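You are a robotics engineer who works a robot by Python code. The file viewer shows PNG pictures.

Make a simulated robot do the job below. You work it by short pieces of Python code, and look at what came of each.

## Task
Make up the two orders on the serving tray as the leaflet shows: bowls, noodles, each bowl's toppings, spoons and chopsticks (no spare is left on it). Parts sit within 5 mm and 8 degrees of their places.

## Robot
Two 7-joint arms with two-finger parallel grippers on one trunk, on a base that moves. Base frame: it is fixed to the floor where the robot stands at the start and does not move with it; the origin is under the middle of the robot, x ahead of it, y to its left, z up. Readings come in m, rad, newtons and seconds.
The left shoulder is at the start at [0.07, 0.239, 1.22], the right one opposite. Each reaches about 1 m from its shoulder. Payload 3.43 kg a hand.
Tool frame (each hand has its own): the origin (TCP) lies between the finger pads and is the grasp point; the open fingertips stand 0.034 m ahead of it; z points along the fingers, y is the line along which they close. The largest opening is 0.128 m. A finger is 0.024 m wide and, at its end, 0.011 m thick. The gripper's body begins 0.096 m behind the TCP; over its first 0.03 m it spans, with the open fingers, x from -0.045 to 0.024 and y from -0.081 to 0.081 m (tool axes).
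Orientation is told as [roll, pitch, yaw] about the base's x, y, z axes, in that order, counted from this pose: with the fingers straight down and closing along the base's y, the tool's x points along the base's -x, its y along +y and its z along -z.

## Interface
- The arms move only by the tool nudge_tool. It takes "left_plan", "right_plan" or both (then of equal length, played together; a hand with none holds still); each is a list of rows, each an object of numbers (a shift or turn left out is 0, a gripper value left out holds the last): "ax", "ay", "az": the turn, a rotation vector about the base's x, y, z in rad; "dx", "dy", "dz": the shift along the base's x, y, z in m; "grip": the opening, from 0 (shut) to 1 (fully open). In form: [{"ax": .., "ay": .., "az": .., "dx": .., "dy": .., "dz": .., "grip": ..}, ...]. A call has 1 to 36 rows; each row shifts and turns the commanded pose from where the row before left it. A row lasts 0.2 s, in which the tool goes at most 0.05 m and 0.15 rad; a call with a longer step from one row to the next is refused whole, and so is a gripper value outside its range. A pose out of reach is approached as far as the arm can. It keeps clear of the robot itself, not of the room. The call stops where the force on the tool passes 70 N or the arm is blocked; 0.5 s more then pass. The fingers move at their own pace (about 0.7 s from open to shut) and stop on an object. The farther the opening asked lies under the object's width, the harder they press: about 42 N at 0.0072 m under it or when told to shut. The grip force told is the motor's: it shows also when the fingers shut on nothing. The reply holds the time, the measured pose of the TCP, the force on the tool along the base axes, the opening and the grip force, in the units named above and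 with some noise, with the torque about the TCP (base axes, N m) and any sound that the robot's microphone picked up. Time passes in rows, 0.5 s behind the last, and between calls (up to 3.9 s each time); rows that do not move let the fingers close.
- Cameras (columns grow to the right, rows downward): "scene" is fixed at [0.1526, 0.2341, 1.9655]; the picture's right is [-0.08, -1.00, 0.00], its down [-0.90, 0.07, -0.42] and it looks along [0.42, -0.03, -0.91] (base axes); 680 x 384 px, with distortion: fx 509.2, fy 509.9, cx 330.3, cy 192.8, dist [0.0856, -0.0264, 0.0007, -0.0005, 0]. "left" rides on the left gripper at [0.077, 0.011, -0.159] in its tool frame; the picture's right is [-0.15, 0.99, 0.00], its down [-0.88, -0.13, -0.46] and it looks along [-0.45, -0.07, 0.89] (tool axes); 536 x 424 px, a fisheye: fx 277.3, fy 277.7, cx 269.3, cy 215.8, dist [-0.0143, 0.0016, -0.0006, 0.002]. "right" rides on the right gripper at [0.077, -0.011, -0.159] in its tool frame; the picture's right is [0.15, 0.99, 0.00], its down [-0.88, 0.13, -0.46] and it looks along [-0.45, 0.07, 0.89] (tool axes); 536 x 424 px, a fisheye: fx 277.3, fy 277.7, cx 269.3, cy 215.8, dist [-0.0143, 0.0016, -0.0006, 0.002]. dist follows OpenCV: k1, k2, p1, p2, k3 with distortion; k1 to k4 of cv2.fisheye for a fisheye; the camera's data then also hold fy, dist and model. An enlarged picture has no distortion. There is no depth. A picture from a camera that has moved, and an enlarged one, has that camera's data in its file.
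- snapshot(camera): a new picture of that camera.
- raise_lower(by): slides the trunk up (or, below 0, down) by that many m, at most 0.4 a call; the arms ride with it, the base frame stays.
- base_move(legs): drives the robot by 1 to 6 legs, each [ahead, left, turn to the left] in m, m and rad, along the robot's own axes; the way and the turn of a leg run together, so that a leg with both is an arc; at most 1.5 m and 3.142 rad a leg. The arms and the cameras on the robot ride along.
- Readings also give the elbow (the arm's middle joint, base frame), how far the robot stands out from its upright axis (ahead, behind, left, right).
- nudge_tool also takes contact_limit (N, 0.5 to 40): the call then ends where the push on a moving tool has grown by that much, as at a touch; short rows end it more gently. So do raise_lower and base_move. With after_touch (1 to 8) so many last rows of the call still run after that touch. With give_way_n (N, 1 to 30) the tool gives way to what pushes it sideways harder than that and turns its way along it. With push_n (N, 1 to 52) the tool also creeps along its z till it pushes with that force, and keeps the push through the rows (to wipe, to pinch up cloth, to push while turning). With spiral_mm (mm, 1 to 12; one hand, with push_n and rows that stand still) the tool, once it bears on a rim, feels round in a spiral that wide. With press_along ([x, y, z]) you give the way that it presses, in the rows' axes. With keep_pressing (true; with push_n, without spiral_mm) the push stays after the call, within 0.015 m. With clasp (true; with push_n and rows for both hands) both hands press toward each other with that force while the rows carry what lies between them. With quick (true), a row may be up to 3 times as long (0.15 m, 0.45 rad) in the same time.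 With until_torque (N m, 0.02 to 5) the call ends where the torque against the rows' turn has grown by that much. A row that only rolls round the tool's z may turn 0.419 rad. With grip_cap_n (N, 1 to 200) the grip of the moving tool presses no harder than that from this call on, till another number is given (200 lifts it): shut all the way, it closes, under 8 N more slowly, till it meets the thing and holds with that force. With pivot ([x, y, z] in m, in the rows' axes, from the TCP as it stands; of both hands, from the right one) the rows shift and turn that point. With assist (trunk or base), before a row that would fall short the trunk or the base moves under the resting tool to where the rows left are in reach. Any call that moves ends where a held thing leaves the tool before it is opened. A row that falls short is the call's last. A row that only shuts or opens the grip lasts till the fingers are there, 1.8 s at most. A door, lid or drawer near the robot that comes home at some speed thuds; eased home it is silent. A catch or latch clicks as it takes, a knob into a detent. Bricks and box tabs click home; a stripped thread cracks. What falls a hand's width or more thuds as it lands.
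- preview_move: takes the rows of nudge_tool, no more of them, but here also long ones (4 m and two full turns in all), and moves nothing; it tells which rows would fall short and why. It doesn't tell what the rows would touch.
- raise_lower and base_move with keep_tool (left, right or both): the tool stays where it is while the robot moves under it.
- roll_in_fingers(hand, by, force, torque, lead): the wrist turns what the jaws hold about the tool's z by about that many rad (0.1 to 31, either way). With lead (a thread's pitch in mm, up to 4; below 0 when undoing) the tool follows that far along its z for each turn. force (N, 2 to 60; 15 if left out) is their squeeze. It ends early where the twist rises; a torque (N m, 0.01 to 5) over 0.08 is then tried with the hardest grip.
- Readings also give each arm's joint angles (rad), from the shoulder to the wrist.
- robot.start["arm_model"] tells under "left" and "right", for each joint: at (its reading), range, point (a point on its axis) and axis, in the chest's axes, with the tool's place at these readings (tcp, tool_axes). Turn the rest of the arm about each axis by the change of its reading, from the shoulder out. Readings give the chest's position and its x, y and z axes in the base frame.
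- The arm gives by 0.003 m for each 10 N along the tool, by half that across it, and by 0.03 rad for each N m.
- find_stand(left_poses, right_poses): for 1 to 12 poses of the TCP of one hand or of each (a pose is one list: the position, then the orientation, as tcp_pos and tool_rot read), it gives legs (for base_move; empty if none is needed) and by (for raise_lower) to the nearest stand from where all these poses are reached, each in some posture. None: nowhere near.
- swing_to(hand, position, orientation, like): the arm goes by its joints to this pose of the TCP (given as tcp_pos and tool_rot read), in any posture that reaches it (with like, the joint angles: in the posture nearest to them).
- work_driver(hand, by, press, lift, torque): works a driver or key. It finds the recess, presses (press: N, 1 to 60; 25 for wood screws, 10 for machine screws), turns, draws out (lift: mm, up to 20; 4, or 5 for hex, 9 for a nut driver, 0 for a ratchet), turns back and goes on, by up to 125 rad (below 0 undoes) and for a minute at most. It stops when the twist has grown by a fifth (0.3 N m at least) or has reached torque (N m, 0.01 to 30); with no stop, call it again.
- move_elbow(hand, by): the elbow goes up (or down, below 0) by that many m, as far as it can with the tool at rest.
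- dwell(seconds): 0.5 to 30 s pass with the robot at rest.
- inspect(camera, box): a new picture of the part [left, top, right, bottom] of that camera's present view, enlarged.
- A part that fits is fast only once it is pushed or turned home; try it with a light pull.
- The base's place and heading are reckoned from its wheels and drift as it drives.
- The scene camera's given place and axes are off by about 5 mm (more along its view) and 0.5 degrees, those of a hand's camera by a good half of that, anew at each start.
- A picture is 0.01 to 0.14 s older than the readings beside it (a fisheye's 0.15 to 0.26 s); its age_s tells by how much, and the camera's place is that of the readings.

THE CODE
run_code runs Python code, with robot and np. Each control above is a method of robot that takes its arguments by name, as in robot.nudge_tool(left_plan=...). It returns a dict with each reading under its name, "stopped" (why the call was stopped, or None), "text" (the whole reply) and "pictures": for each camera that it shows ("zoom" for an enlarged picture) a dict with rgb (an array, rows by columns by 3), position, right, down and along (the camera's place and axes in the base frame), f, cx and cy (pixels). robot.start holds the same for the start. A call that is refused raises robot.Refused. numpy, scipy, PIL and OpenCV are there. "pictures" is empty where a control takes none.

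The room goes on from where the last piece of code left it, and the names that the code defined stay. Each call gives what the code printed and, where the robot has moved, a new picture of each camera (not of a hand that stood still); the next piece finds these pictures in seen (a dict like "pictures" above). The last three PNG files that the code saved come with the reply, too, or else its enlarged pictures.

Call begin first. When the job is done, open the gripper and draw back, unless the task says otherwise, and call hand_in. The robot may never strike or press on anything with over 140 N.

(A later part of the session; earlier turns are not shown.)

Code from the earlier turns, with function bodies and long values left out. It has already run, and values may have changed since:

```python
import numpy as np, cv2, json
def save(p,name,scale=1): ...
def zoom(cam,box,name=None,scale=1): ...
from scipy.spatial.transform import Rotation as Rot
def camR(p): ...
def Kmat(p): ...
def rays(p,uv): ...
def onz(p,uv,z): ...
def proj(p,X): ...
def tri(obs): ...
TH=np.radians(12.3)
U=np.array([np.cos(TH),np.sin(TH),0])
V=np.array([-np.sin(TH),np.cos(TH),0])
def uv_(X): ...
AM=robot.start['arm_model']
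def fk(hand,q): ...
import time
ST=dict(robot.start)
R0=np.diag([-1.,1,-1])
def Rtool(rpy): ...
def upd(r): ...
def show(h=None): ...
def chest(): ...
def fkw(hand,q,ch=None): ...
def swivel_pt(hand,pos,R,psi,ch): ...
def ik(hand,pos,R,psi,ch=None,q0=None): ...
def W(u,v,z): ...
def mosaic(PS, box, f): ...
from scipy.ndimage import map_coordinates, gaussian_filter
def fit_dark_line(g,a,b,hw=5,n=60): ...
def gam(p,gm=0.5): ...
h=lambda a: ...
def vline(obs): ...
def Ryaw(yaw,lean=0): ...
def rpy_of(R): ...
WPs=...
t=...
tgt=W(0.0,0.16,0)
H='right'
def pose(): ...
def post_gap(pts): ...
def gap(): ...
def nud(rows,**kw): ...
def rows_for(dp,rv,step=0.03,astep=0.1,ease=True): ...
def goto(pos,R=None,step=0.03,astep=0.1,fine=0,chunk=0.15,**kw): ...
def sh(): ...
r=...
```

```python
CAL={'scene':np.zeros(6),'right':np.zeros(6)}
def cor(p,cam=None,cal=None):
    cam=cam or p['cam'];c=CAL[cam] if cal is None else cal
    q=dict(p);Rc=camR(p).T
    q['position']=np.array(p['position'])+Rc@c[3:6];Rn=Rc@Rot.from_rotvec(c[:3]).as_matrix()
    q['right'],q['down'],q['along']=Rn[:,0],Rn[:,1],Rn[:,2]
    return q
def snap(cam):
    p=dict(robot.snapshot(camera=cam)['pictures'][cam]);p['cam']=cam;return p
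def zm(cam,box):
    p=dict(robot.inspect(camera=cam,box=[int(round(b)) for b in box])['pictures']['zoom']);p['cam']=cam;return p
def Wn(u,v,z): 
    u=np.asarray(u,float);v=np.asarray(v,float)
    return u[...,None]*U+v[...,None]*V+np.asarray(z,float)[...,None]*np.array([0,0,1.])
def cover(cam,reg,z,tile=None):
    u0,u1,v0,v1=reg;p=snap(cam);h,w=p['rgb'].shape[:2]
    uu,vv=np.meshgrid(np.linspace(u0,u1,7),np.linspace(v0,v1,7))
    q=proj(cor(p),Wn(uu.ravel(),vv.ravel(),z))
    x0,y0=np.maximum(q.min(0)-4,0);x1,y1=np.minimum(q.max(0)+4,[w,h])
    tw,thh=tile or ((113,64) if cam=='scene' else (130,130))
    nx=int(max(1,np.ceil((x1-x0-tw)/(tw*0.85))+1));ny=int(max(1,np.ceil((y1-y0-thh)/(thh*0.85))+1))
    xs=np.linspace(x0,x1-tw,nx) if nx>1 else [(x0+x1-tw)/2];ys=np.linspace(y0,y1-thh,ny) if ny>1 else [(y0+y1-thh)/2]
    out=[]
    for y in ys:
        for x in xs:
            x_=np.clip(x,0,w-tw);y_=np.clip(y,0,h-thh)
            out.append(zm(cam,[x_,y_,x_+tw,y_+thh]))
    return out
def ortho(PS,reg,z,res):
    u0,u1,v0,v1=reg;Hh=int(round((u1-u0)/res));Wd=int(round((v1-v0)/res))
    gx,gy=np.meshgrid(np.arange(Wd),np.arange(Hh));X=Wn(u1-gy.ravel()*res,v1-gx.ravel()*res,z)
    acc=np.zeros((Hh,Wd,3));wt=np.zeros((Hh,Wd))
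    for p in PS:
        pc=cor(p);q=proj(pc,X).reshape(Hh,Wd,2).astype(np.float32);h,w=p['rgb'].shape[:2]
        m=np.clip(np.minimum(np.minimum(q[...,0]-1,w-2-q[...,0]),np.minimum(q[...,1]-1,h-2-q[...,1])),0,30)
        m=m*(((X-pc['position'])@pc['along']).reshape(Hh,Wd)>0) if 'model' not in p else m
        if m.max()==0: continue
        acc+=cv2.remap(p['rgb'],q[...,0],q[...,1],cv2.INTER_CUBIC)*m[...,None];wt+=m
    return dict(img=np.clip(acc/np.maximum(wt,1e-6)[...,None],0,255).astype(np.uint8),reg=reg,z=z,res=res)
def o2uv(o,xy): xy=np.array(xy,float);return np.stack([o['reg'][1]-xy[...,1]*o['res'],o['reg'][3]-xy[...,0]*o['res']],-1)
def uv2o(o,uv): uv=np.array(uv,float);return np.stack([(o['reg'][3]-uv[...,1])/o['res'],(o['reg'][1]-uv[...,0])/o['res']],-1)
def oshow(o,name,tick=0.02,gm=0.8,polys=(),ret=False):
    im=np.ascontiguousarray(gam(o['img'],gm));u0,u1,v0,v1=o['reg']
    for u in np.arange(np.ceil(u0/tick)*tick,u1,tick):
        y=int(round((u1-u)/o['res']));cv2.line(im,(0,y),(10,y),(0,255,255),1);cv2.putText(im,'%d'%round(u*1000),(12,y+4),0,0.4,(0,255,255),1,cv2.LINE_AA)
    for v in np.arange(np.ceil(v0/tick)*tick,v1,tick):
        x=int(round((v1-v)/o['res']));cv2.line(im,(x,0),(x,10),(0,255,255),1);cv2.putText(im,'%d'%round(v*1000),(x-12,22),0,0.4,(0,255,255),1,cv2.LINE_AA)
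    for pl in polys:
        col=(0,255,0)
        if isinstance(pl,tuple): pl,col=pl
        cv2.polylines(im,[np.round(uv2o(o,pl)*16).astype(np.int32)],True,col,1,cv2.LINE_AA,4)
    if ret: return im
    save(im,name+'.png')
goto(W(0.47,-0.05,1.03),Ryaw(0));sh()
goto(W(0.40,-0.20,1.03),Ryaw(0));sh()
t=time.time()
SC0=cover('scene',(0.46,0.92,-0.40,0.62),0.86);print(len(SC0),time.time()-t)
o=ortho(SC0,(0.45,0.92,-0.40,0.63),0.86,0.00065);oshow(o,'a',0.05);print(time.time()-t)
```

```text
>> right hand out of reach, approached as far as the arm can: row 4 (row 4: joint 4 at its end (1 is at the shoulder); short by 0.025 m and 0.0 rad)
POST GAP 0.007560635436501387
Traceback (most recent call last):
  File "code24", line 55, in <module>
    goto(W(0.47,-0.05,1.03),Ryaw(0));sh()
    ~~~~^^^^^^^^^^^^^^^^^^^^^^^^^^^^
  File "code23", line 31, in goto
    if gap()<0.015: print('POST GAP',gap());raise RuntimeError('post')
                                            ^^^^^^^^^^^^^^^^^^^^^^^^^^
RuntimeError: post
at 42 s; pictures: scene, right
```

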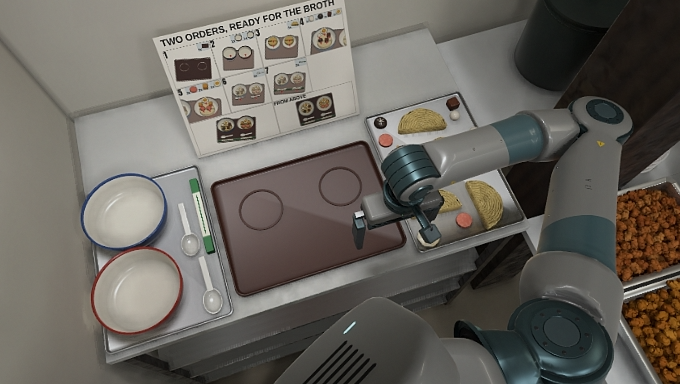

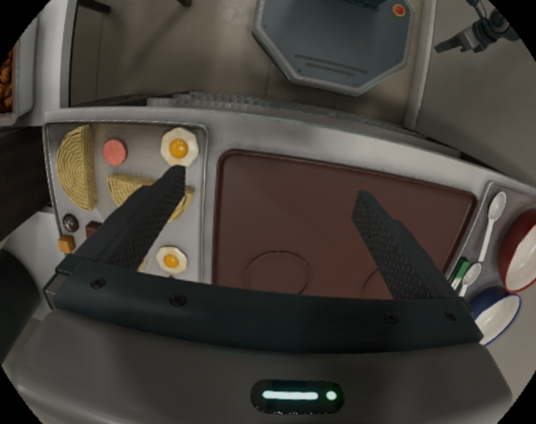

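```python
sh()
def jac(q,ch):
    p,R,pts=fkw(H,q,ch);J=np.zeros((6,7))
    for i in range(7):
        dq=np.zeros(7);dq[i]=1e-5;p2,R2,_=fkw(H,q+dq,ch)
        J[:,i]=np.r_[p2-p,Rot.from_matrix(R2@R.T).as_rotvec()]/1e-5
    return p,R,pts,J
def predict(pos,R,q=None,start=None):
    ch=chest();q=np.array(ST[H+'_joint angles'] if q is None else q);lo,hi=np.array(AM[H]['range']).T
    pm,Rm,_=fkw(H,q,ch);p0,Rc=start or pose();dp=np.array(pos)-p0;rv=Rot.from_matrix(R@Rc.T).as_rotvec()
    n=int(max(1,np.ceil(max(np.linalg.norm(dp)/0.015,np.linalg.norm(rv)/0.1))));gm=9;err=0
    for k in range(1,n+1):
        pt=pm+dp*k/n;Rt=Rot.from_rotvec(rv*k/n).as_matrix()@Rm
        for it in range(3):
            p,Rq,pts,J=jac(q,ch);e=np.r_[pt-p,Rot.from_matrix(Rt@Rq.T).as_rotvec()]
            free=np.ones(7,bool)
            for _ in range(3):
                Jf=J*free;dq=Jf.T@np.linalg.solve(Jf@Jf.T+1e-5*np.eye(6),e)
                bad=free&((q+dq>hi)|(q+dq<lo))
                if not bad.any():break
                free&=~bad
            q=np.clip(q+dq,lo,hi)
        p,Rq,pts=fkw(H,q,ch);gm=min(gm,post_gap(pts));err=max(err,np.linalg.norm(p-pt))
    return dict(q=q,gap=gm,gap_end=post_gap(pts),elb=uv_(pts[3]),err=err)
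print(predict(W(0.62,0.05,1.0),Ryaw(0)))
p0,_=pose();nud(rows_for(W(0.62,0.05,1.0)-p0,np.zeros(3)));sh()
```

```text
uvz [ 0.5047 -0.0291  1.028 ] rpy [0.1 0.1 0.2] F [-0.6, 0.6, 0.3] T [0.0, 0.0, -0.01] op 0.1281 0.1 elb [ 0.509 -0.36   1.205] gap 0.008 q [ 1.2   0.77 -1.33  2.51 -1.75  1.77 -1.46] cz 1.317
{'q': array([ 1.2151,  0.5402, -1.3654,  2.0966, -1.8313,  1.7353, -1.6445]), 'gap': np.float64(0.01530579626512664), 'gap_end': np.float64(0.08925215547598843), 'elb': array([ 0.5601, -0.2807,  1.1902]), 'err': np.float64(4.611761447643857e-12)}
uvz [0.6188 0.0495 1.0008] rpy [0.  0.2 0.2] F [0.1, 0.2, -0.8] T [-0.02, -0.01, -0.03] op 0.1281 0.1 elb [ 0.561 -0.279  1.194] gap 0.090 q [ 1.23  0.54 -1.38  2.09 -1.82  1.73 -1.65] cz 1.315
at 44 s; pictures: scene, right
```

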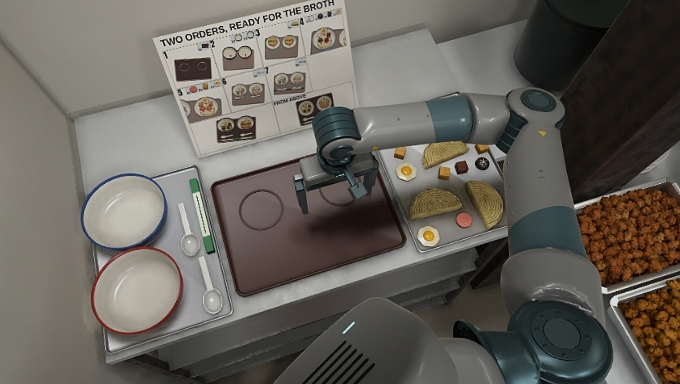

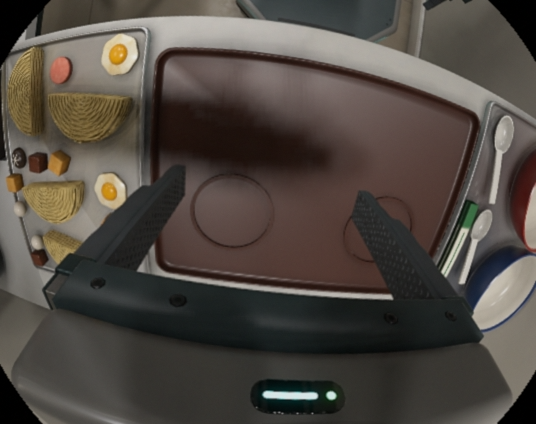

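```python
r=upd(robot.raise_lower(by=0.065,keep_tool='right'));sh()
r=upd(robot.move_elbow(hand='right',by=-0.10));sh()
for z in (1.0,0.89):
  for u in (0.53,0.62,0.72,0.84):
    s=''
    for v in (-0.12,-0.22,-0.32):
        d=predict(W(u,v,z),Ryaw(0));s+=' | v%.2f gap %.3f/%.3f err %.3f elb %s J7 %.1f'%(v,d['gap'],d['gap_end'],d['err'],d['elb'].round(2),d['q'][6])
    print(z,u,s)
```

```text
uvz [0.6185 0.0497 1.0006] rpy [0.  0.2 0.2] F [0.3, 0.2, 0.0] T [-0.04, -0.01, 0.02] op 0.1281 0.1 elb [ 0.55  -0.282  1.224] gap 0.089 q [ 1.14  0.54 -1.44  2.04 -1.94  1.65 -1.69] cz 1.379
uvz [0.6183 0.0498 1.001 ] rpy [0.1 0.2 0.2] F [0.0, 0.2, 0.0] T [-0.02, -0.02, -0.02] op 0.1281 0.1 elb [ 0.506 -0.248  1.129] gap 0.120 q [ 0.84  0.46 -1.06  2.04 -2.11  1.95 -1.84] cz 1.382
1.0 0.53  | v-0.12 gap 0.032/0.046 err 0.000 elb [ 0.38 -0.42  1.18] J7 -1.9 | v-0.22 gap 0.028/0.049 err 0.000 elb [ 0.31 -0.48  1.24] J7 -2.2 | v-0.32 gap 0.013/0.013 err 0.000 elb [ 0.26 -0.51  1.32] J7 -2.4
1.0 0.62  | v-0.12 gap 0.020/0.020 err 0.000 elb [ 0.42 -0.39  1.18] J7 -2.1 | v-0.22 gap 0.015/0.015 err 0.000 elb [ 0.37 -0.44  1.22] J7 -2.3 | v-0.32 gap -0.016/-0.016 err 0.000 elb [ 0.32 -0.48  1.26] J7 -2.6
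1.0 0.72  | v-0.12 gap 0.026/0.026 err 0.000 elb [ 0.48 -0.35  1.18] J7 -2.3 | v-0.22 gap 0.002/0.002 err 0.000 elb [ 0.43 -0.4   1.21] J7 -2.5 | v-0.32 gap -0.029/-0.029 err 0.000 elb [ 0.4  -0.43  1.23] J7 -2.7
1.0 0.84  | v-0.12 gap 0.080/0.091 err 0.000 elb [ 0.54 -0.28  1.21] J7 -2.6 | v-0.22 gap 0.037/0.045 err 0.000 elb [ 0.52 -0.33  1.22] J7 -2.7 | v-0.32 gap 0.007/0.017 err 0.000 elb [ 0.5  -0.35  1.24] J7 -3.0
0.89 0.53  | v-0.12 gap 0.050/0.069 err 0.000 elb [ 0.35 -0.41  1.14] J7 -2.0 | v-0.22 gap 0.041/0.057 err 0.000 elb [ 0.3  -0.46  1.2 ] J7 -2.2 | v-0.32 gap 0.015/0.015 err 0.000 elb [ 0.27 -0.49  1.26] J7 -2.5
0.89 0.62  | v-0.12 gap 0.043/0.045 err 0.000 elb [ 0.4  -0.38  1.14] J7 -2.2 | v-0.22 gap 0.027/0.027 err 0.000 elb [ 0.36 -0.43  1.18] J7 -2.4 | v-0.32 gap -0.009/-0.009 err 0.000 elb [ 0.32 -0.46  1.22] J7 -2.6
0.89 0.72  | v-0.12 gap 0.045/0.045 err 0.000 elb [ 0.46 -0.33  1.14] J7 -2.4 | v-0.22 gap 0.019/0.019 err 0.000 elb [ 0.42 -0.38  1.17] J7 -2.6 | v-0.32 gap -0.015/-0.015 err 0.000 elb [ 0.4  -0.41  1.19] J7 -2.8
0.89 0.84  | v-0.12 gap 0.086/0.115 err 0.000 elb [ 0.53 -0.26  1.17] J7 -2.6 | v-0.22 gap 0.050/0.072 err 0.000 elb [ 0.51 -0.3   1.18] J7 -2.8 | v-0.32 gap 0.024/0.036 err 0.000 elb [ 0.52 -0.33  1.24] J7 -3.0
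at 47 s; pictures: scene, left
```

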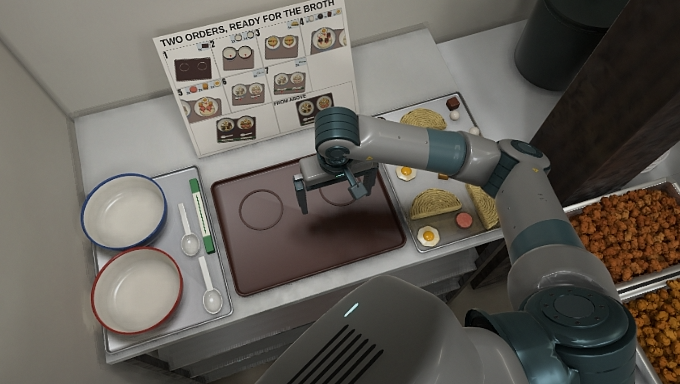

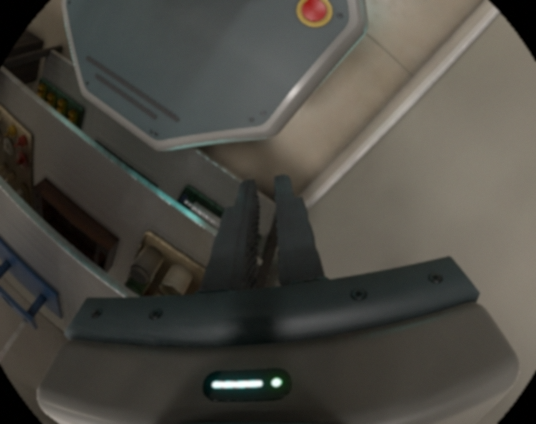

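```python
def post_gap(pts):
    g=[]
    for a,b,r0,r1 in ((pts[1],pts[3],0.075,0.085),(pts[3],pts[5],0.085,0.06)):
        for t in np.linspace(0,1,9):
            u,v,z=uv_(a+(b-a)*t); g.append(np.hypot(max(0.505-u,0,u-0.68),max(v+0.455,0))-(r0+(r1-r0)*t))
    return min(g)
def goto(pos,R=None,step=0.03,astep=0.1,fine=0,chunk=0.16,mingap=0.03,**kw):
    pos=np.array(pos,float);p0,Rc=pose();R=Rc if R is None else R
    dp=pos-p0;rv=Rot.from_matrix(R@Rc.T).as_rotvec()
    if uv_(pos)[1]<-0.1 and np.linalg.norm(dp[:2])>0.02: chunk=min(chunk,0.08)
    m=int(max(1,np.ceil(np.linalg.norm(dp)/min(chunk,step*30)),np.ceil(np.linalg.norm(rv)/min(0.9,astep*30))))
    for i in range(m):
        pt=p0+dp*(i+1)/m;Rt=Rot.from_rotvec(rv*(i+1)/m).as_matrix()@Rc
        if np.linalg.norm(dp)>0.01:
            d=predict(pt,Rt)
            if d['gap_end']<mingap+0.01 and d['gap_end']<gap()+0.002 and ST[H+'_elbow'][2]>1.09 and 'contact_limit' not in kw and ST[H+'_joint angles'][5]<1.95:
                upd(robot.move_elbow(hand=H,by=-float(min(0.08,ST[H+'_elbow'][2]-1.06))));d=predict(pt,Rt)
            if min(d['gap'],d['gap_end'])<0.018 and d['gap_end']<gap(): raise RuntimeError('post predicted %s'%d)
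            if d['err']>0.003: raise RuntimeError('reach %s'%d)
        r=nud(rows_for(dp/m,rv/m,step,astep),**kw)
        if r['stopped']: return False
        if gap()<0.012: raise RuntimeError('post %.3f'%gap())
    for i in range(fine):
        p0,Rc=pose();dp=pos-p0;rv=Rot.from_matrix(R@Rc.T).as_rotvec()
        if np.linalg.norm(dp)<0.0006 and np.linalg.norm(rv)<0.005: break
        if np.linalg.norm(dp)>0.01: print('FAR OFF',dp);return False
        r=nud(rows_for(dp,rv,step,astep),**kw)
    return True
goto(W(0.56,-0.12,0.98),Ryaw(0));sh()
goto(W(0.47,-0.25,0.98),Ryaw(0));sh()
```

```text
uvz [ 0.5629 -0.1208  0.9809] rpy [ 0.1 -0.1 -0.2] F [-0.4, 0.0, -0.4] T [0.03, -0.01, 0.01] op 0.1281 0.0 elb [ 0.401 -0.417  1.189] gap 0.030 q [ 0.75  0.94 -1.07  2.25 -2.05  1.69 -1.98] cz 1.380
uvz [ 0.4689 -0.2494  0.9779] rpy [ 0.1 -0.1 -0.2] F [-0.3, -0.2, -0.1] T [-0.01, 0.03, -0.03] op 0.1281 0.1 elb [ 0.264 -0.504  1.305] gap 0.088 q [ 0.55  1.4  -1.05  2.38 -2.04  1.35 -2.15] cz 1.381
at 56 s; pictures: scene, right
```

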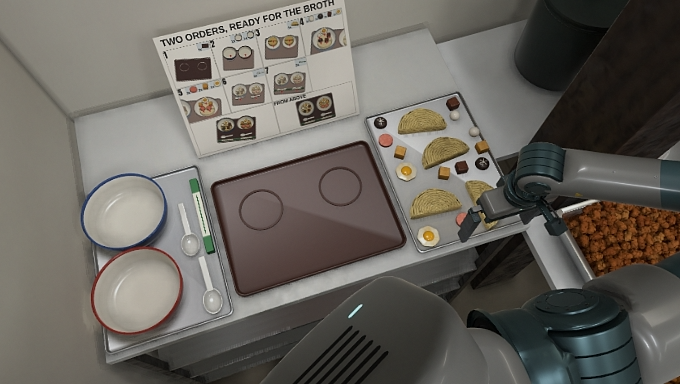

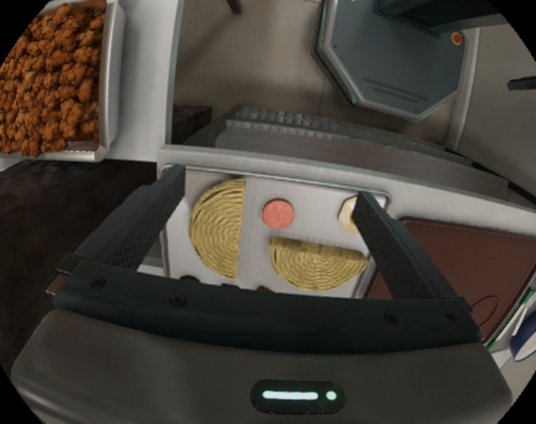

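```python
t=time.time()
SC0=cover('scene',(0.46,0.92,-0.40,0.62),0.86);print(len(SC0),time.time()-t)
o=ortho(SC0,(0.45,0.92,-0.40,0.63),0.86,0.00065);oshow(o,'a',0.05);print(time.time()-t)
o=ortho(SC0,(0.46,0.90,-0.39,-0.05),0.86,0.0004);oshow(o,'b',0.02)
o=ortho(SC0,(0.47,0.84,-0.10,0.32),0.86,0.0004);oshow(o,'c',0.02)
```

```text
30 15.282115459442139
23.538732767105103
at 56 s; pictures: a.png, b.png, c.png
```

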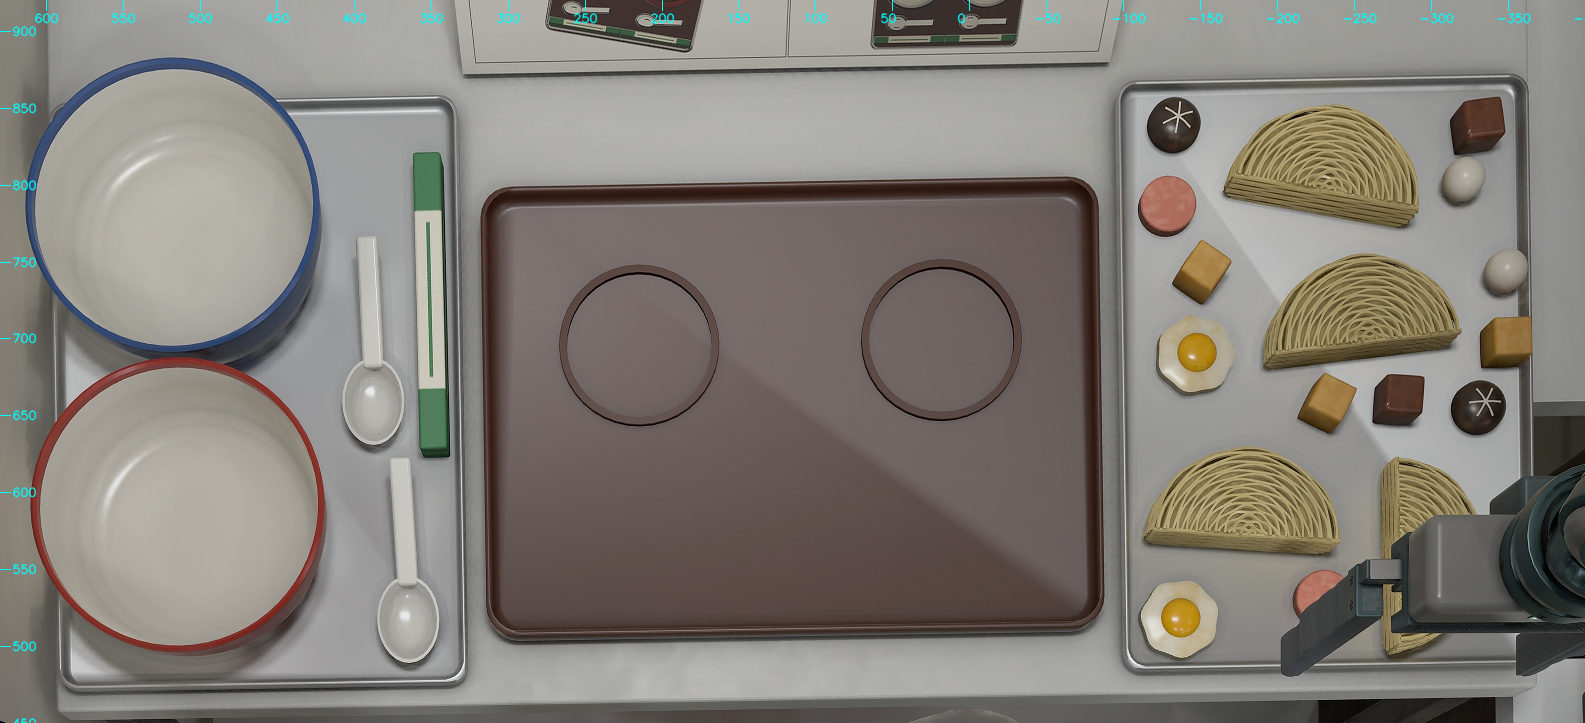

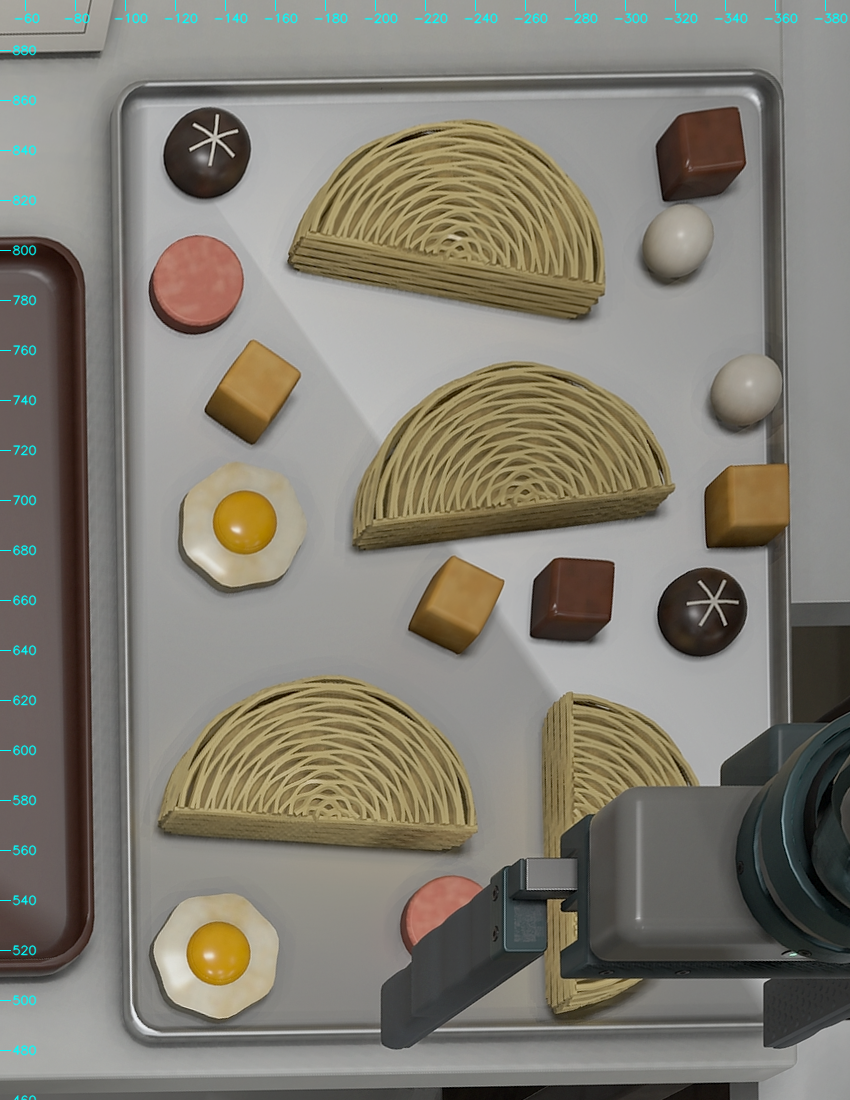

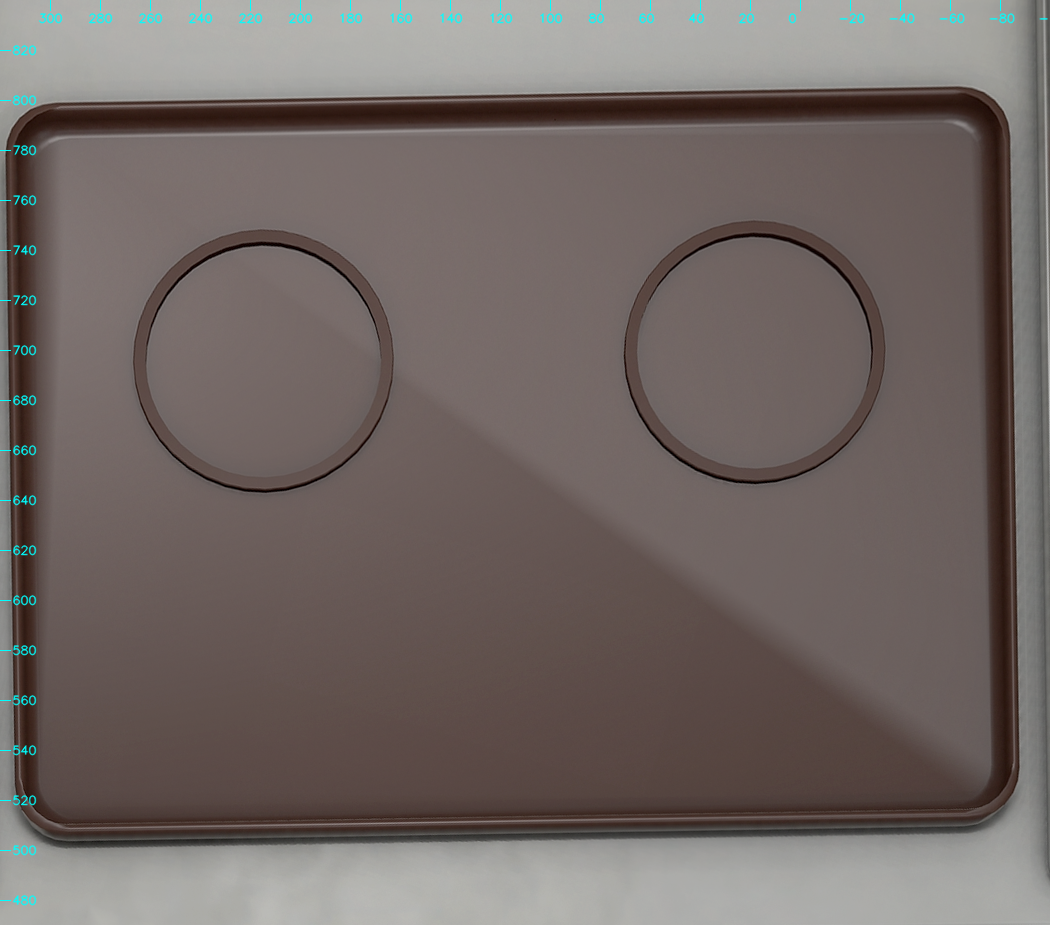

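```python
MASK=np.zeros((424,536),np.uint8)
cv2.fillPoly(MASK,[np.array([(0,300),(55,250),(168,160),(190,160),(190,200),(170,272),(380,292),(350,222),(355,186),(375,188),(460,288),(536,330),(536,424),(0,424)])],1)
MASK=cv2.dilate(MASK,np.ones((7,7),np.uint8))
def visible(p,X,rad):
    pc=cor(p);pts=np.array([X+rad*np.array([np.cos(a),np.sin(a),0]) for a in np.arange(0,6.28,0.5)])
    q=proj(pc,pts)
    if (q<6).any() or (q[:,0]>529).any() or (q[:,1]>417).any(): return None
    if (np.hypot(q[:,0]-269,q[:,1]-216)>255).any(): return None
    if MASK[q[:,1].astype(int),q[:,0].astype(int)].any(): return None
    return q
FE={'ham1':(.787,-.128,.858),'ham2':(.535,-.226,.858),'oc1':(.740,-.149,.866),'oc2':(.656,-.23,.866),'oc3':(.695,-.346,.866),'y1':(.691,-.148,.864),'y2':(.519,-.137,.864),'ringL':(.699,.215,.855),'ringR':(.702,.018,.855),'sp1':(.656,.386,.866),'sp2':(.515,.363,.866)}
FE={k:W(*v) for k,v in FE.items()}
VIEWS=[]
def collect():
    upd(robot.dwell(seconds=0.5))
    p=snap('right');d={}
    for k,X in FE.items():
        rad=0.055 if 'ring' in k else (0.03 if 'sp' in k else 0.024)
        q=visible(p,X,rad)
        if q is None: continue
        c=(q.min(0)+q.max(0))/2;s=max((q.max(0)-q.min(0)).max()*0.65,30)
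        d[k]=zm('right',[max(c[0]-s,0),max(c[1]-s,0),min(c[0]+s,536),min(c[1]+s,424)])
    VIEWS.append(dict(p=p,z=d,pose=pose(),q=ST[H+'_joint angles']));print(len(VIEWS)-1,list(d))
def Rt(yaw,rx=0,ry=0):
    return Rot.from_euler('z',TH).as_matrix()@Rot.from_euler('xy',[rx,ry],degrees=True).as_matrix()@Rot.from_euler('z',yaw,degrees=True).as_matrix()@R0
collect()
goto(W(0.58,-0.18,0.97),Rt(0));sh();collect()
goto(W(0.68,-0.17,0.97),Rt(0));sh();collect()
goto(W(0.76,-0.17,0.99),Rt(0));sh();collect()
goto(W(0.72,-0.2,0.97),Rt(-45));sh();collect()
goto(W(0.68,-0.2,0.97),Rt(-90));sh();collect()
```

```text
0 ['ham2']
uvz [ 0.5798 -0.1797  0.9695] rpy [0.1 0.1 0.4] F [0.4, -0.3, -0.2] T [0.01, 0.01, -0.01] op 0.1281 0.0 elb [ 0.349 -0.423  1.16 ] gap 0.058 q [ 0.5   0.95 -0.72  2.16 -2.08  1.76 -2.25] cz 1.380
1 ['ham2', 'oc2', 'y1', 'y2']
uvz [ 0.6792 -0.1724  0.97  ] rpy [-0.2  0.2 -0.2] F [-0.3, -1.4, 0.3] T [-0.02, 0.0, 0.0] op 0.1281 0.1 elb [ 0.41  -0.359  1.125] gap 0.050 q [ 0.61  0.73 -0.64  1.86 -2.18  1.88 -2.44] cz 1.381
2 ['ham1', 'oc1', 'oc2', 'oc3', 'y1']
uvz [ 0.7599 -0.1683  0.9921] rpy [-0.2  0.2 -0.2] F [-0.7, 0.4, -0.5] T [-0.02, 0.01, 0.0] op 0.1281 0.1 elb [ 0.477 -0.347  1.183] gap 0.024 q [ 0.89  0.71 -0.89  1.6  -2.07  1.75 -2.48] cz 1.380
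3 ['ham1', 'oc1', 'oc2', 'oc3', 'y1', 'ringR']
uvz [ 0.7208 -0.1994  0.9684] rpy [  0.1   0.1 -45. ] F [-0.8, 0.6, -0.4] T [0.01, -0.01, -0.01] op 0.1281 0.1 elb [ 0.428 -0.368  1.158] gap 0.028 q [ 0.73  0.77 -0.75  1.7  -2.12  1.77 -1.74] cz 1.382
4 ['ham2', 'oc1', 'oc2', 'y1']
uvz [ 0.6781 -0.1997  0.9692] rpy [  0.2  -0.1 -89.8] F [-0.4, -0.3, -0.6] T [0.0, -0.01, -0.01] op 0.1281 0.0 elb [ 0.4   -0.388  1.155] gap 0.031 q [ 0.65  0.83 -0.72  1.84 -2.11  1.77 -0.88] cz 1.382
5 ['ham1', 'oc1', 'oc2', 'y1', 'y2']
at 75 s; pictures: scene, right, 165_zoom.png, 166_zoom.png, 167_zoom.png
```

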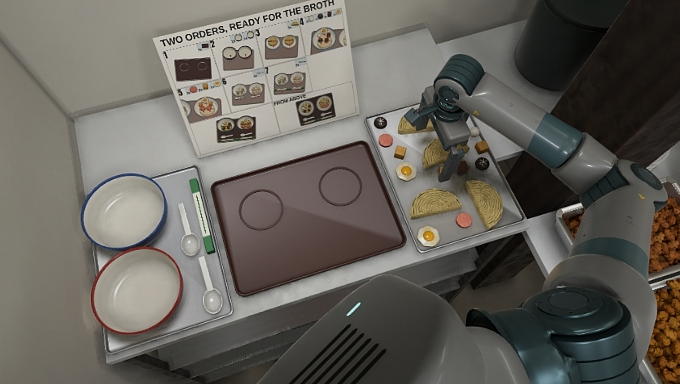

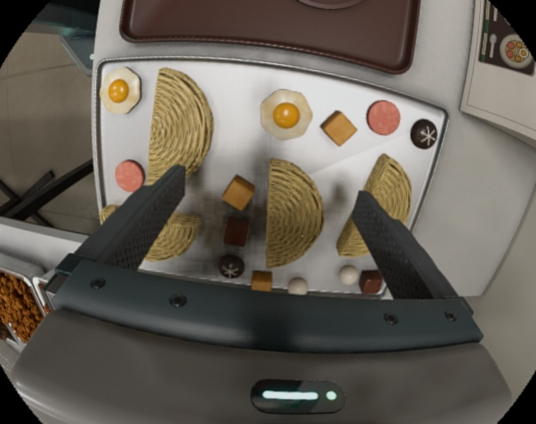

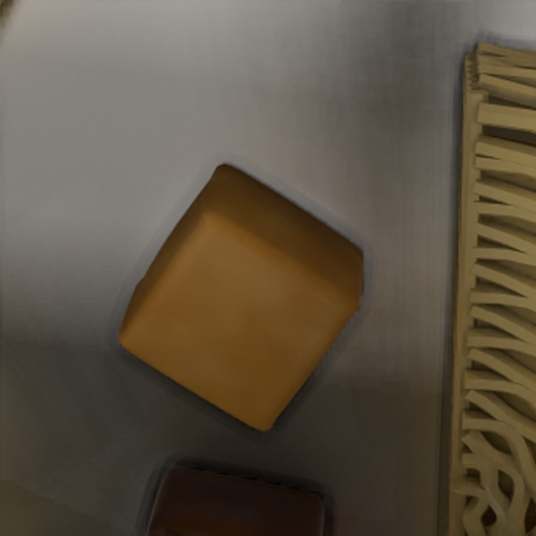

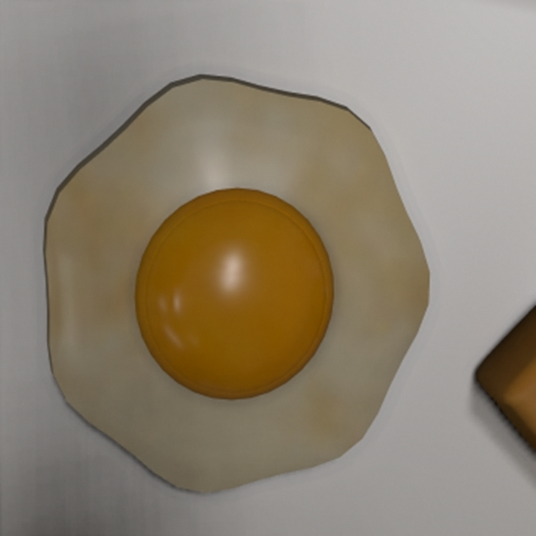

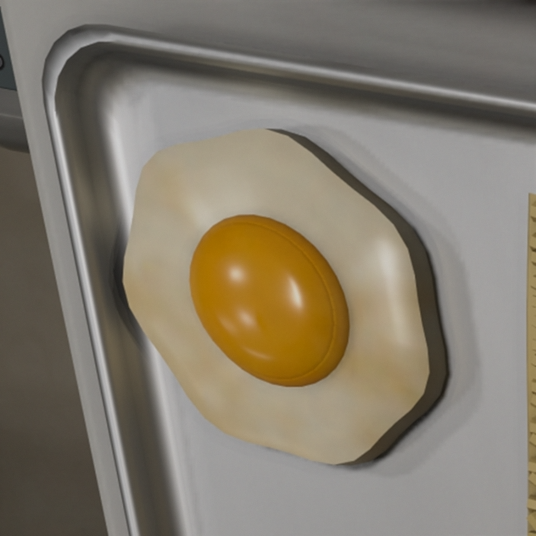

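```python
goto(W(0.68,-0.15,0.97),Rt(-135));sh();collect()
goto(W(0.66,-0.13,0.98),Rt(-180));sh();collect()
goto(W(0.66,0.02,0.97),Rt(-180));sh();collect()
goto(W(0.70,0.03,0.97),Rt(-90));sh();collect()
goto(W(0.70,0.20,0.97),Rt(-90));sh();collect()
goto(W(0.70,0.21,0.97),Rt(0));sh();collect()
goto(W(0.66,0.30,1.02),Rt(0,15));sh();collect()
```

```text
uvz [ 0.6807 -0.1504  0.97  ] rpy [  -0.2   -0.2 -135.1] F [-1.1, -0.4, -0.6] T [-0.03, 0.01, 0.0] op 0.1281 0.1 elb [ 0.431 -0.368  1.156] gap 0.030 q [ 0.72  0.77 -0.83  1.86 -2.1   1.78  0.02] cz 1.380
6 ['ham1', 'oc1', 'oc2', 'y1']
uvz [ 0.6611 -0.1309  0.9807] rpy [   0.2    0.1 -179.9] F [0.6, 0.1, 0.3] T [-0.03, 0.03, 0.02] op 0.1281 0.1 elb [ 0.436 -0.375  1.164] gap 0.024 q [ 0.76  0.8  -0.91  1.95 -2.07  1.78  0.91] cz 1.381
7 ['ham1', 'ham2', 'oc1', 'oc3', 'y1', 'ringR']
uvz [0.6596 0.0222 0.9701] rpy [   0.3    0.  -179.8] F [0.1, 0.3, -0.1] T [0.0, 0.0, -0.01] op 0.1281 0.1 elb [ 0.515 -0.28   1.168] gap 0.087 q [ 0.94  0.54 -1.2   1.91 -2.08  1.75  1.22] cz 1.381
8 ['ham1', 'oc1', 'oc2', 'y1', 'ringL', 'ringR']
uvz [0.7006 0.0305 0.9691] rpy [ -0.2   0.3 -90.5] F [0.4, -0.2, -0.3] T [0.0, 0.0, 0.0] op 0.1281 0.0 elb [ 0.548 -0.275  1.222] gap 0.093 q [ 1.13  0.53 -1.42  1.77 -1.96  1.57 -0.36] cz 1.381
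9 ['ringR']
uvz [0.6997 0.1978 0.9712] rpy [ -0.    0.1 -89.9] F [-0.9, 1.0, 0.0] T [0.0, 0.02, 0.03] op 0.1281 0.0 elb [ 0.592 -0.125  1.212] gap 0.246 q [ 1.15  0.16 -1.45  1.54 -1.99  1.6  -0.23] cz 1.382
10 ['ringL']
uvz [0.6996 0.2113 0.9694] rpy [ 0.2  0.  -0. ] F [0.6, 0.1, -1.0] T [-0.02, -0.01, 0.01] op 0.1281 0.0 elb [ 0.61  -0.114  1.255] gap 0.256 q [ 1.28  0.14 -1.63  1.52 -1.86  1.45 -1.74] cz 1.381
11 ['ham1', 'ringL', 'ringR', 'sp1']
uvz [0.6606 0.3    1.0203] rpy [15.  -0.3 -0.2] F [0.3, -0.6, 0.0] T [0.0, 0.02, 0.0] op 0.1281 0.0 elb [ 0.608 -0.098  1.25 ] gap 0.274 q [ 1.25  0.1  -1.52  1.64 -1.88  1.35 -1.62] cz 1.381
12 ['sp1', 'sp2']
at 100 s; pictures: scene, right, 211_zoom.png, 215_zoom.png, 216_zoom.png
```

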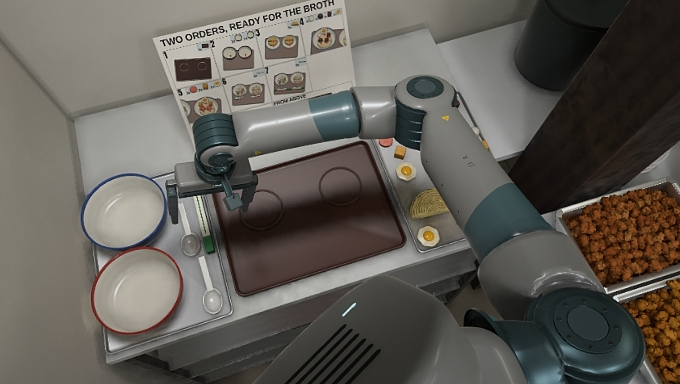

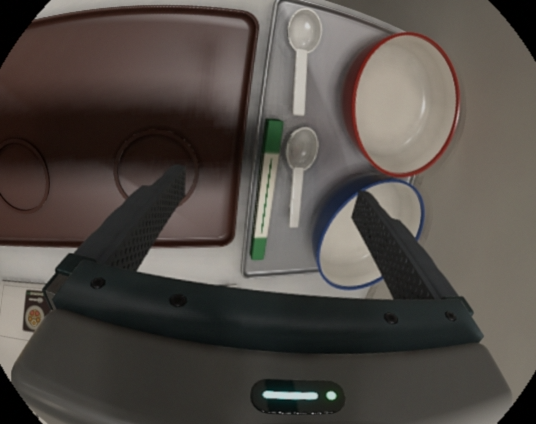

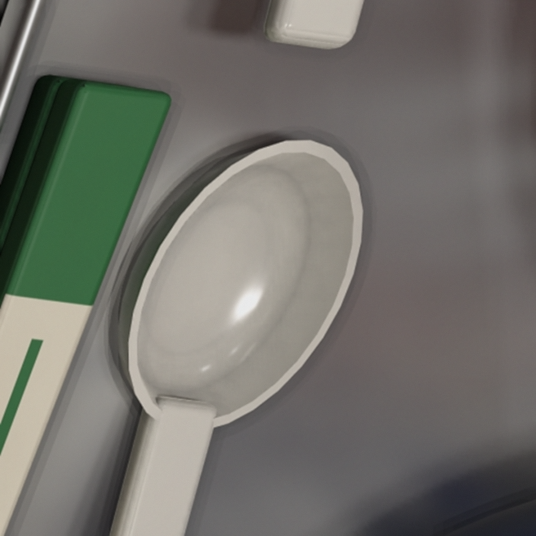

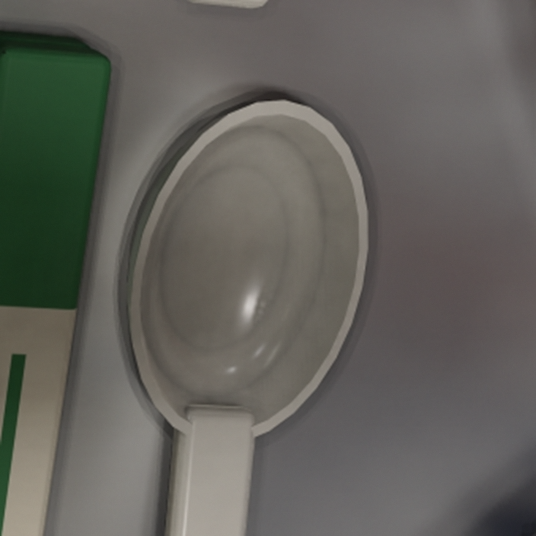

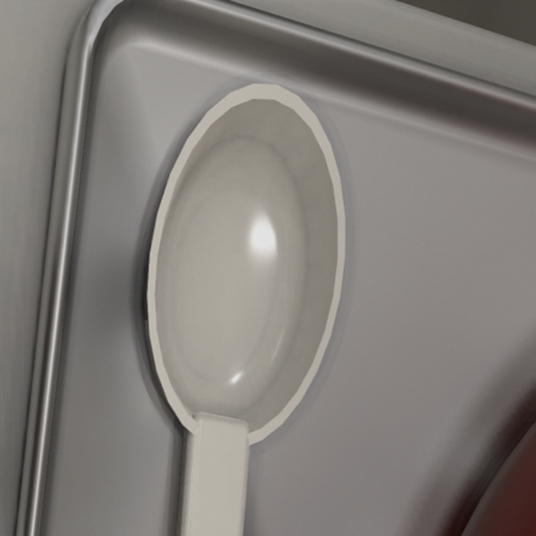

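```python
BV=[]
def bowlshots():
    BV.append(dict(p=snap('right'),red=cover('right',(0.48,0.69,0.39,0.61),0.91,tile=(200,200)),blue=cover('right',(0.67,0.88,0.39,0.61),0.91,tile=(200,200))))
bowlshots()
goto(W(0.72,0.36,1.04),Rt(0,15));sh();collect();bowlshots()
goto(W(0.60,0.38,1.02),Rt(0,10));sh();collect();bowlshots()
goto(W(0.58,0.28,0.97),Rt(0,25));sh();collect();bowlshots()
def feat_obs(PS,k,X,dbg=None):
    u,v,z=uv_(X);rad=0.062 if 'ring' in k else 0.034;res=0.0004 if 'ring' in k else 0.0002
    o=ortho(PS,(u-rad,u+rad,v-rad,v+rad),z,res);im=o['img'].astype(float);n=im.shape[0]
    if k[:2] in('ha','oc') or k[0]=='y':
        sat=(im[...,0]-im[...,2])/(im[...,0]+4);sat=gaussian_filter(sat,1)
        if k[:2]=='ha': sat=gaussian_filter((im[...,0]-im[...,1])/(im[...,0]+4),1)
        thr={'ha':0.22,'oc':0.45}.get(k[:2],0.6)
        m=(sat>thr).astype(np.uint8);m=cv2.morphologyEx(m,cv2.MORPH_OPEN,np.ones((5,5),np.uint8))
        cs,_=cv2.findContours(m,cv2.RETR_EXTERNAL,cv2.CHAIN_APPROX_NONE)
        cs=[c for c in cs if cv2.pointPolygonTest(c,(n/2,n/2),True)>-15]
        c=cv2.convexHull(max(cs,key=cv2.contourArea));M=cv2.moments(c);xy=np.array([M['m10'],M['m01']])/M['m00']
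        pl=o2uv(o,c[:,0])
    else:
        g=gaussian_filter(im.mean(2),0.8);ang=np.arange(0,360,4)*np.pi/180
        if 'ring' in k:
            gy,gx=np.gradient(np.log(g+3))
            def sc(c):
                s=0
                for r_ in (0.0470,0.0520):
                    x=c[0]+np.cos(ang)*r_/res;y=c[1]+np.sin(ang)*r_/res
                    s+=np.sqrt(np.abs(map_coordinates(gx,[y,x],order=1)*np.cos(ang)+map_coordinates(gy,[y,x],order=1)*np.sin(ang))).sum()
                return s
            shape=lambda c:np.c_[c[0]+np.cos(ang)*0.052/res,c[1]+np.sin(ang)*0.052/res]
        else:
            g2=g-gaussian_filter(g,6);ang=ang[np.abs(ang-1.5*np.pi)>0.5]
            shape=lambda c:np.c_[c[0]+np.cos(ang)*0.0187/res,c[1]+np.sin(ang)*0.0265/res]
            sc=lambda c:map_coordinates(g2,shape(c).T[::-1],order=1).sum()
        L=0.009/res;best=max(((sc((x,y)),x,y) for x in n/2+np.arange(-L,L,1.5*0.0004/res) for y in n/2+np.arange(-L,L,1.5*0.0004/res)))
        best=max(((sc((x,y)),x,y) for x in best[1]+np.arange(-2,2,.25) for y in best[2]+np.arange(-2,2,.25)))
        xy=np.array(best[1:]);pl=o2uv(o,shape(xy))
    uv=o2uv(o,xy)
    if dbg is not None: dbg.append(cv2.resize(oshow(o,'',1,polys=[pl],ret=True),(160,160),interpolation=cv2.INTER_AREA))
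    Xo=W(uv[0],uv[1],z);p=PS[0];return p,proj(cor(p),Xo)[0],uv
def sheet(L,name,nc=10):
    L=list(L)+[np.zeros_like(L[0])]*(-len(L)%nc);save(np.vstack([np.hstack(L[i:i+nc]) for i in range(0,len(L),nc)]),name+'.png')
OBS=[];dbg=[]
for i,vw in enumerate(VIEWS):
    for k,p in vw['z'].items():
        try:
            p,px,uv=feat_obs([p],k,FE[k],dbg);OBS.append((i,k,p,px))
        except Exception as e: print(i,k,e)
for k in FE:
    if k=='ham2':continue
    p,px,uv=feat_obs(SC0,k,FE[k],dbg);OBS.append((-1,k,p,px))
sheet(dbg,'a')
```

```text
uvz [0.7211 0.3602 1.0384] rpy [14.9  0.   0.3] F [-0.2, 0.1, 0.6] T [0.01, 0.0, 0.02] op 0.1281 0.1 elb [ 0.612 -0.024  1.27 ] gap 0.332 q [ 1.3  -0.08 -1.48  1.28 -1.8   1.34 -1.82] cz 1.381
13 ['ringL', 'sp1']
uvz [0.6005 0.3792 1.0219] rpy [10.1  0.2  0. ] F [0.6, -0.1, 0.5] T [0.01, -0.01, 0.05] op 0.1281 0.1 elb [ 0.602 -0.006  1.255] gap 0.344 q [ 1.26 -0.12 -1.57  1.56 -1.9   1.43 -1.47] cz 1.383
14 ['sp1', 'sp2']
uvz [0.5792 0.2804 0.9695] rpy [25.  -0.3  0.1] F [0.1, 0.2, 0.1] T [-0.02, -0.03, 0.0] op 0.1281 0.0 elb [ 0.58 -0.16  1.19] gap 0.211 q [ 1.1   0.24 -1.59  1.91 -2.09  1.16 -1.48] cz 1.381
15 ['sp1', 'sp2']
at 107 s; pictures: scene, right, a.png
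```

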